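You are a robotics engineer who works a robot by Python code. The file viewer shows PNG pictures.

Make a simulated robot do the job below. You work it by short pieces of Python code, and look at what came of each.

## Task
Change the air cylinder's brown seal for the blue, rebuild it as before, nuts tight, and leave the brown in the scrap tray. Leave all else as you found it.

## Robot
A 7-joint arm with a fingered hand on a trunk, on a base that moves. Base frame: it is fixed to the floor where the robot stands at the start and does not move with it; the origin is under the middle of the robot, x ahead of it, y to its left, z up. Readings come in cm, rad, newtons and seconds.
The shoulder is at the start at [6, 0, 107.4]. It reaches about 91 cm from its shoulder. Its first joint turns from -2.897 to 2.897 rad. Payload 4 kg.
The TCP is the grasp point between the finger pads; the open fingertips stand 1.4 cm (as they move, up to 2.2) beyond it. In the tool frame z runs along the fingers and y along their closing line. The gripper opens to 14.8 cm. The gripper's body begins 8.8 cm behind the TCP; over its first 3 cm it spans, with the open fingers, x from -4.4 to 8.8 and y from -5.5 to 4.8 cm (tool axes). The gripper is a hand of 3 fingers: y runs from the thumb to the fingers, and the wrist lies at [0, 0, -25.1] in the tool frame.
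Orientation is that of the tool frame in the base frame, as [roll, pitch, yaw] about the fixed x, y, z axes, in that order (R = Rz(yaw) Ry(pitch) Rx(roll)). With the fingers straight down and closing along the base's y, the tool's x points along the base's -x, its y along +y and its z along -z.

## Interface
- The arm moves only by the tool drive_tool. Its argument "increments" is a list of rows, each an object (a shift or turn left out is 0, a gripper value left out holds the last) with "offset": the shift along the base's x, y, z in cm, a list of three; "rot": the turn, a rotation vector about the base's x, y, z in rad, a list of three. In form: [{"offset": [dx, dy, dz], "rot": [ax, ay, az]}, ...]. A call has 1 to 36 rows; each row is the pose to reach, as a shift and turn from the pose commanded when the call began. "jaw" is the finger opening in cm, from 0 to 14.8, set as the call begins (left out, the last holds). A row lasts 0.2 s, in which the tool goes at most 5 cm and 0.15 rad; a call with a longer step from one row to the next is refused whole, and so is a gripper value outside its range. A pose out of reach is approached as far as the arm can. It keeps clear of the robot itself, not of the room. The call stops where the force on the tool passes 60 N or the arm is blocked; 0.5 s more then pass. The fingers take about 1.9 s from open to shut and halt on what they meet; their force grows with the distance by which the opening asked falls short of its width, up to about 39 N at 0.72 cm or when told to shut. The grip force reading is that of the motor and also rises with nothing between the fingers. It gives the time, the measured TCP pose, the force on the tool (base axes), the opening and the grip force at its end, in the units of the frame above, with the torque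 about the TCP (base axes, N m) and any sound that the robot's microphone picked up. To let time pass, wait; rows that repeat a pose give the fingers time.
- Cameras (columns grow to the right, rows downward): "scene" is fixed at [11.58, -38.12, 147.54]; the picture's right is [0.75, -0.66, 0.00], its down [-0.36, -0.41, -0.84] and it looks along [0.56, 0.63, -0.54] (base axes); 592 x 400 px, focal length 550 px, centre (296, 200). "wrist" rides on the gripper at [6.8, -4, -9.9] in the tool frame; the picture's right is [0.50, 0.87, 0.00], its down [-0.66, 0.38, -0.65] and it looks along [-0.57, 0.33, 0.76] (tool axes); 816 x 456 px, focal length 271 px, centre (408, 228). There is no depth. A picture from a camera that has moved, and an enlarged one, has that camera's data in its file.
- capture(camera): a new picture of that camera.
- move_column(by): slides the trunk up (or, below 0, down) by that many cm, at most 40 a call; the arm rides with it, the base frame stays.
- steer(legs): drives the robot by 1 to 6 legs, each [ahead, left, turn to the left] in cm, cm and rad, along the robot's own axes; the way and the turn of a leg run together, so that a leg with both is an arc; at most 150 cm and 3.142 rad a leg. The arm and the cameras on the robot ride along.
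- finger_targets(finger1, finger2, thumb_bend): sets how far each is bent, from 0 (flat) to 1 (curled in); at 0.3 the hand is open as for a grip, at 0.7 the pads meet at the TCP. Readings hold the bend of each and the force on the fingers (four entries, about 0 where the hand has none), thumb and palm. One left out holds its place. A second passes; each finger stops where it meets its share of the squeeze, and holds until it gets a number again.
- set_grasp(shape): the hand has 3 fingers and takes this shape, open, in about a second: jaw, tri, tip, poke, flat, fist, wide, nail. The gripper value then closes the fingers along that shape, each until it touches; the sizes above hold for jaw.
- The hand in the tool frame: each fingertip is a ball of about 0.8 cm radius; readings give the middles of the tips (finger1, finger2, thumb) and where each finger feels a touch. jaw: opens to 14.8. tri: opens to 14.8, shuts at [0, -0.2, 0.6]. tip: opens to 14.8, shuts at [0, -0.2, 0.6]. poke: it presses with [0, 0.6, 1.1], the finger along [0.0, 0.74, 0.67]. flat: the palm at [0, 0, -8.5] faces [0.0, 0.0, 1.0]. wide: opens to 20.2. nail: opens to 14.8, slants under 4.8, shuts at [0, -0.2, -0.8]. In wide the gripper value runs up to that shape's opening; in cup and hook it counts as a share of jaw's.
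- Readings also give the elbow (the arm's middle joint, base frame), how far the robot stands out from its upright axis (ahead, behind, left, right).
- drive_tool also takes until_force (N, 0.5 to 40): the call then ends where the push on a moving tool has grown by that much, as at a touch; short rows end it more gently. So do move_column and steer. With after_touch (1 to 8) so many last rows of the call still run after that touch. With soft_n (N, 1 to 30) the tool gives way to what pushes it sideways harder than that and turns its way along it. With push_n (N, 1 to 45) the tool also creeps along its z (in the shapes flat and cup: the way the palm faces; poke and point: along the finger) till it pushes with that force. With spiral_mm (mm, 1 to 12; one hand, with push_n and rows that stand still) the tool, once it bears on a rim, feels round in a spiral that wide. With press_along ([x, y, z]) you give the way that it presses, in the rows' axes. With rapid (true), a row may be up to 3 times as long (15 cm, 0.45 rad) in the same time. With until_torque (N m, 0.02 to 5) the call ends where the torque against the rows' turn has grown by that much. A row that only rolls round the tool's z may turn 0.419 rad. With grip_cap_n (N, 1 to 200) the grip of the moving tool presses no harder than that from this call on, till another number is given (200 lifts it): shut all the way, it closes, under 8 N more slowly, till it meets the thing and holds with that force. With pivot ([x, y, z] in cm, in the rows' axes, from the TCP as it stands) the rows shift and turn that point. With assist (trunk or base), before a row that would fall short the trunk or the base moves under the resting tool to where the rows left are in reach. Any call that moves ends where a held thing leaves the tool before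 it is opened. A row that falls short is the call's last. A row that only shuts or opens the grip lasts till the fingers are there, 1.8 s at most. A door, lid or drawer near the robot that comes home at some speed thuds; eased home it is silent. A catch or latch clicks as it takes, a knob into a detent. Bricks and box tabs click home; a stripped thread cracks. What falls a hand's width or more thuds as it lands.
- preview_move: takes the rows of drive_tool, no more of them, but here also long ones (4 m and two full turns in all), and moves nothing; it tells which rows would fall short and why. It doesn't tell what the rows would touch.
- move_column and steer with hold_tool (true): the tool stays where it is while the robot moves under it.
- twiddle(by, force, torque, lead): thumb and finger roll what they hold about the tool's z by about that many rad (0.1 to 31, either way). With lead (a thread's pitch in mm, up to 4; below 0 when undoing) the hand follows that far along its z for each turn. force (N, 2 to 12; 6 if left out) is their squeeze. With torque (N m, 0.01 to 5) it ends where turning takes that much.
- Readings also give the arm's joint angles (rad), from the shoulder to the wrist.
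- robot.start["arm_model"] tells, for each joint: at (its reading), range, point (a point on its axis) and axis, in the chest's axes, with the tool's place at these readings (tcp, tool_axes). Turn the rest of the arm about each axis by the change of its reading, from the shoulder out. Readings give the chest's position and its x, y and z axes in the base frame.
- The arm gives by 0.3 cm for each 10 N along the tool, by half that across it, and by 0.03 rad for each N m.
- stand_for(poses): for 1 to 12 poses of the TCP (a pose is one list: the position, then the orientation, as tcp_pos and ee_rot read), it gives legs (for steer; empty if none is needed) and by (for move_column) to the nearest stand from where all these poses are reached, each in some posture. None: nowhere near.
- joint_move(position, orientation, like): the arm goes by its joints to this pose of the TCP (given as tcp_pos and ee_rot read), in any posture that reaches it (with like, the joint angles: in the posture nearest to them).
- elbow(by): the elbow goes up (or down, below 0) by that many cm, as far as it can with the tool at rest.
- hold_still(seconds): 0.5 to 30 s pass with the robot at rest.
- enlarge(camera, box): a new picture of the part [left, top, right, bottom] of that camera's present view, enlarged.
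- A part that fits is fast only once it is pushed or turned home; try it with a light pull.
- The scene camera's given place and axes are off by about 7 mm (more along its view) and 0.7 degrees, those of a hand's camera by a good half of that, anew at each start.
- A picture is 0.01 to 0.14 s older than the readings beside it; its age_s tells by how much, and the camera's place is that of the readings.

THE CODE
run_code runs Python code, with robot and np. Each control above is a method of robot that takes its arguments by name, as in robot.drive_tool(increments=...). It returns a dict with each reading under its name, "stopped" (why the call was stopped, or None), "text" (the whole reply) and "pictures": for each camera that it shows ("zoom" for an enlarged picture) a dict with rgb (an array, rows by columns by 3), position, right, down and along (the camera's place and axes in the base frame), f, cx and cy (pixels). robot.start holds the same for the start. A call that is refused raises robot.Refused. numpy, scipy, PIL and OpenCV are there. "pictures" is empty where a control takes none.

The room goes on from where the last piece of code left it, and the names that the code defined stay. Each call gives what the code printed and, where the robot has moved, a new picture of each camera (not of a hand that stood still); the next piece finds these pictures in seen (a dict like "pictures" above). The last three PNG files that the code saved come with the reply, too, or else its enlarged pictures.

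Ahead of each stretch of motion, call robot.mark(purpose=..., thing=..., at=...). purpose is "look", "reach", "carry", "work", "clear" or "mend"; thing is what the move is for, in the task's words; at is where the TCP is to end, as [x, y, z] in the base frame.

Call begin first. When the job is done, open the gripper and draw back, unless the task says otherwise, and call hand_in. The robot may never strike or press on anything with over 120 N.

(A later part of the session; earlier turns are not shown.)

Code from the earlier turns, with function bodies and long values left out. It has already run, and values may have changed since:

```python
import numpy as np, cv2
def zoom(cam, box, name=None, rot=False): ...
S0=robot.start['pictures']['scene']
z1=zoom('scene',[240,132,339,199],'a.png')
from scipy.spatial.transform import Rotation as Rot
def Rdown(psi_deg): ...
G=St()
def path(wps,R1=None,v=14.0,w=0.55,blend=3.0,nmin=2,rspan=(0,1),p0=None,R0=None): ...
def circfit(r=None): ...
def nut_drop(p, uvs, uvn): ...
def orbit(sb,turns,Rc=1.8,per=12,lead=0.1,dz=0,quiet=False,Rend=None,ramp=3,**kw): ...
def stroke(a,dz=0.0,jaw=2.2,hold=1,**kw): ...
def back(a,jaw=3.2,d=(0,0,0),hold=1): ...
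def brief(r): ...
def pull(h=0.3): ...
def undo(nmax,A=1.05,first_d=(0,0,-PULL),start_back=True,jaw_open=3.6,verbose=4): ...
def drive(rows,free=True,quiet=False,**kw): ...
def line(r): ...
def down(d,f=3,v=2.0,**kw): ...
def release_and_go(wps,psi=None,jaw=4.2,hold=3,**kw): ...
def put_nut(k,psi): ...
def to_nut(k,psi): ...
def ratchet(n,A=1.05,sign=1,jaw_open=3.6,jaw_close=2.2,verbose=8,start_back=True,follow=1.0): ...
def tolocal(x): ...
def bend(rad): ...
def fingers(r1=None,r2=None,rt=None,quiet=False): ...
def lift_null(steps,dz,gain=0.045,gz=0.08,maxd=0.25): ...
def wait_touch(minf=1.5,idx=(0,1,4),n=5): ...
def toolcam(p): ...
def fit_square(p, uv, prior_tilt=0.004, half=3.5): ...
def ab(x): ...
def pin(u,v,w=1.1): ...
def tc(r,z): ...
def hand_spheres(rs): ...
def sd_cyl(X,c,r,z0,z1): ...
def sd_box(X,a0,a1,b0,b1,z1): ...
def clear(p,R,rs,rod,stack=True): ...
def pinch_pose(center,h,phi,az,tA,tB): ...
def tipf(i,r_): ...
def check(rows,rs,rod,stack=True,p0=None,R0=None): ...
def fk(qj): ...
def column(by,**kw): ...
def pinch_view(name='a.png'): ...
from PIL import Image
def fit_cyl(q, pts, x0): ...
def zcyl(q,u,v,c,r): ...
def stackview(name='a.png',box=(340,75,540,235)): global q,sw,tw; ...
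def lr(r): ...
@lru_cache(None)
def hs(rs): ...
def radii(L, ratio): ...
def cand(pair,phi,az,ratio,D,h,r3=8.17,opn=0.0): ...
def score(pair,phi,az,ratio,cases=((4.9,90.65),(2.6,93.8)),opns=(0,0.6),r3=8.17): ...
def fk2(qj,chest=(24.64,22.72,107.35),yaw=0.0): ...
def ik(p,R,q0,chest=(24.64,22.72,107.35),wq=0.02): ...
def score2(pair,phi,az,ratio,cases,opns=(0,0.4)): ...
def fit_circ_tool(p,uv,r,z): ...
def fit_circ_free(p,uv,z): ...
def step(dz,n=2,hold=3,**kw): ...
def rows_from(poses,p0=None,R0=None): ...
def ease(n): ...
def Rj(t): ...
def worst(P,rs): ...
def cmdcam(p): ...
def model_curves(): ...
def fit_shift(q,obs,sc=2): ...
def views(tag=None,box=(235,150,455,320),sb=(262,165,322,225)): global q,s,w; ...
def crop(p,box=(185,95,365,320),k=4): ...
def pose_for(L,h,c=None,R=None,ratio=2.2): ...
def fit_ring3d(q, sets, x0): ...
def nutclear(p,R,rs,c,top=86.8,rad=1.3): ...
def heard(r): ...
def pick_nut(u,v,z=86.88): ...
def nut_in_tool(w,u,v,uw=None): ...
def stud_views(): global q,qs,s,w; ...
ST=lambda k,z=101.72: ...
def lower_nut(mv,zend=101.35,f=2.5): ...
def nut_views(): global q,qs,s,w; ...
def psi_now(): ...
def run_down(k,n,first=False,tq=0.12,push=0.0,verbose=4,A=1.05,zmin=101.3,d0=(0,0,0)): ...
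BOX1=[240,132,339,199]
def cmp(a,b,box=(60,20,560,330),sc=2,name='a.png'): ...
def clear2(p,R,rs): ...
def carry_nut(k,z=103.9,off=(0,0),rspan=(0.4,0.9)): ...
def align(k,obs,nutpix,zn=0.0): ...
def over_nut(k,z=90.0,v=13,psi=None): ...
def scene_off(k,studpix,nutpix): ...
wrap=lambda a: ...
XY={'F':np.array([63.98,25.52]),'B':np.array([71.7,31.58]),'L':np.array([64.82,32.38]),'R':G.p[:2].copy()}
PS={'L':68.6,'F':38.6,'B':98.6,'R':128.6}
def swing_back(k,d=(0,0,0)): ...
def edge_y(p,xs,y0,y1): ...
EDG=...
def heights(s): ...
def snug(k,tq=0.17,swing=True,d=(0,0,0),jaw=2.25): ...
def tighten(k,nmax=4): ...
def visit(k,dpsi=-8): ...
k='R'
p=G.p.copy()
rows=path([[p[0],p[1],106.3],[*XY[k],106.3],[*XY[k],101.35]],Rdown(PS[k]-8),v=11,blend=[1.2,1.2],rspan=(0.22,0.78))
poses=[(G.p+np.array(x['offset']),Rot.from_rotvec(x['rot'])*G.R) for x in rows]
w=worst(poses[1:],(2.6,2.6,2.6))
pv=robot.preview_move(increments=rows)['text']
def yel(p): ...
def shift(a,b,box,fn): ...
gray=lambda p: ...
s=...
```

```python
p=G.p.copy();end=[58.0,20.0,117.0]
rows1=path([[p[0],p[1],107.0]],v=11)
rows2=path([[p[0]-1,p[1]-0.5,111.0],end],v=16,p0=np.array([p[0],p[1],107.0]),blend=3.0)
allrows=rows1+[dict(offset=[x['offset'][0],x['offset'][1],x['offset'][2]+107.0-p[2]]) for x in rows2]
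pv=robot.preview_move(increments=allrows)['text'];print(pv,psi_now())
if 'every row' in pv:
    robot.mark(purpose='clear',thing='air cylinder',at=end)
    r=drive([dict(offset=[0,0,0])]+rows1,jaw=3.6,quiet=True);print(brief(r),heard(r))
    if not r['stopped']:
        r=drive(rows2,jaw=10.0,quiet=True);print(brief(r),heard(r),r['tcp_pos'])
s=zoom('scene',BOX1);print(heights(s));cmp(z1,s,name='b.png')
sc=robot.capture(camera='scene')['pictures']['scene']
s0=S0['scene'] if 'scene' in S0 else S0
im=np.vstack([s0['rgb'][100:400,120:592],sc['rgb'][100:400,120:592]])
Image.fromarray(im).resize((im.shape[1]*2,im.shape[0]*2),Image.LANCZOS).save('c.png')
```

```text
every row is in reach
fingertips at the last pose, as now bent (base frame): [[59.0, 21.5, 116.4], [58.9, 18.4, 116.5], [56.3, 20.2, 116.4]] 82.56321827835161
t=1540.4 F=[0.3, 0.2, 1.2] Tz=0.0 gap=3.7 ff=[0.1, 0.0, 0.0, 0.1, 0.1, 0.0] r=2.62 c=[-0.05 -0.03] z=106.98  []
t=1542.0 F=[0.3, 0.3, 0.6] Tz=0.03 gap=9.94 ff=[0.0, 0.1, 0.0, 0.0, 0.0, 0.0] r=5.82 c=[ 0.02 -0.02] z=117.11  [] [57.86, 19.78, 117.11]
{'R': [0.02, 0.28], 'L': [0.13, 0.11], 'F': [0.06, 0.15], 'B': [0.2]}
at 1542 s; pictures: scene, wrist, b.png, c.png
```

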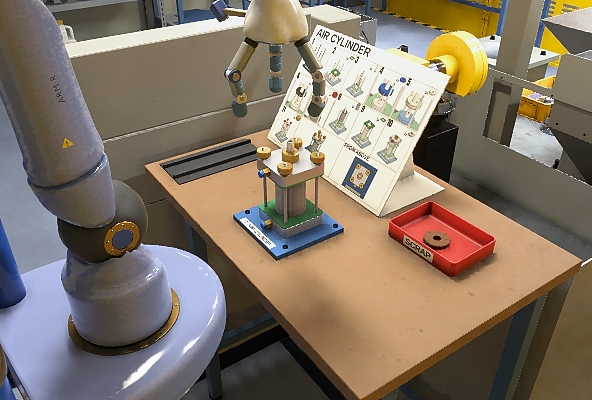

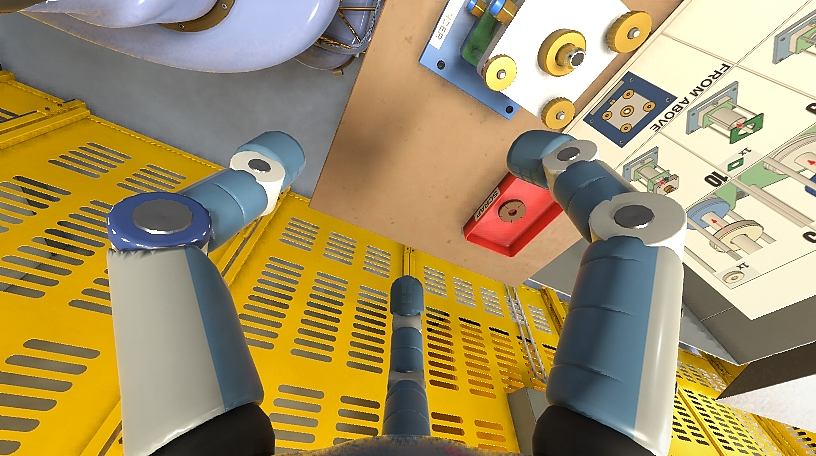

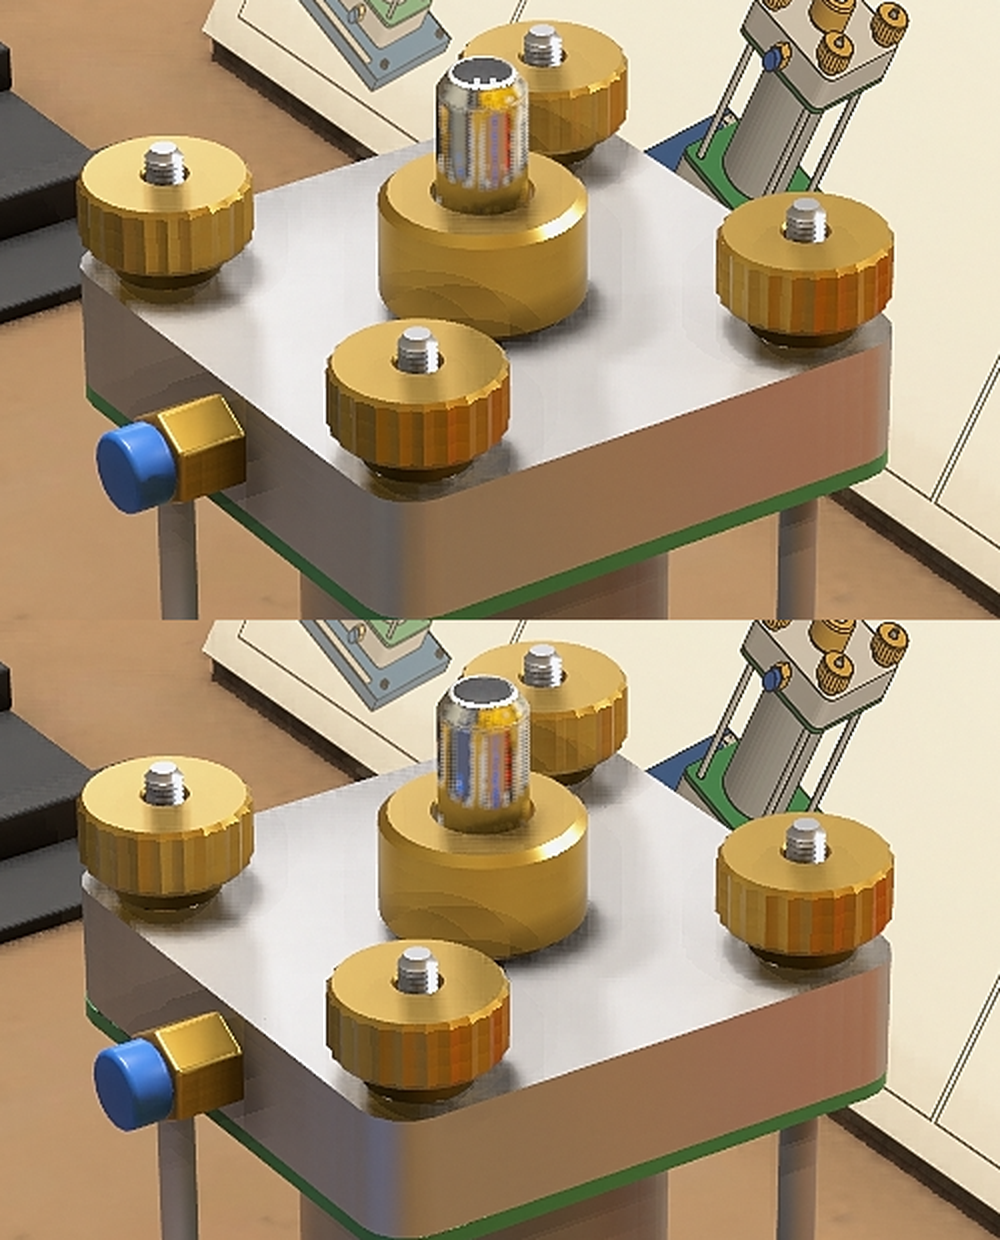

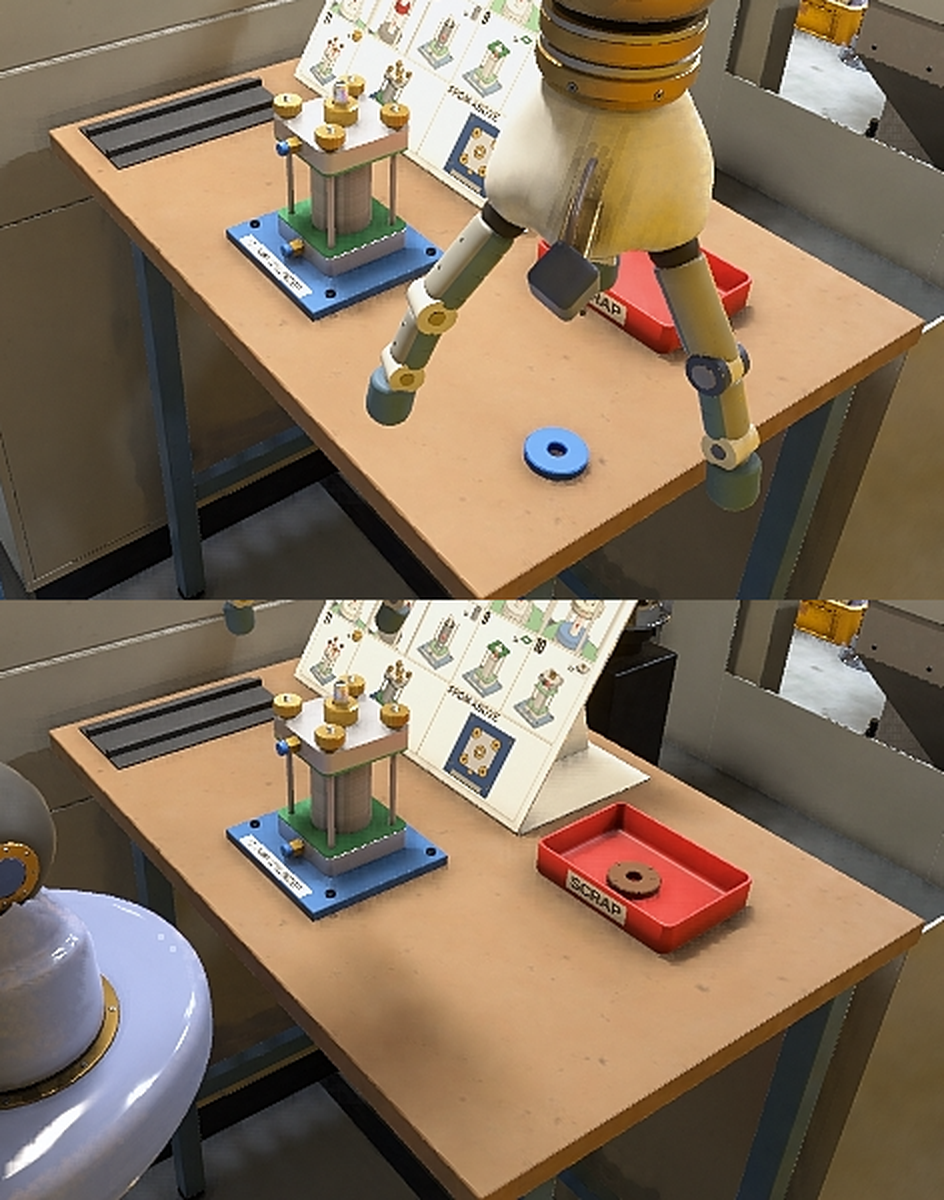

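Request:
hand_in()

```text
Handed in.
```

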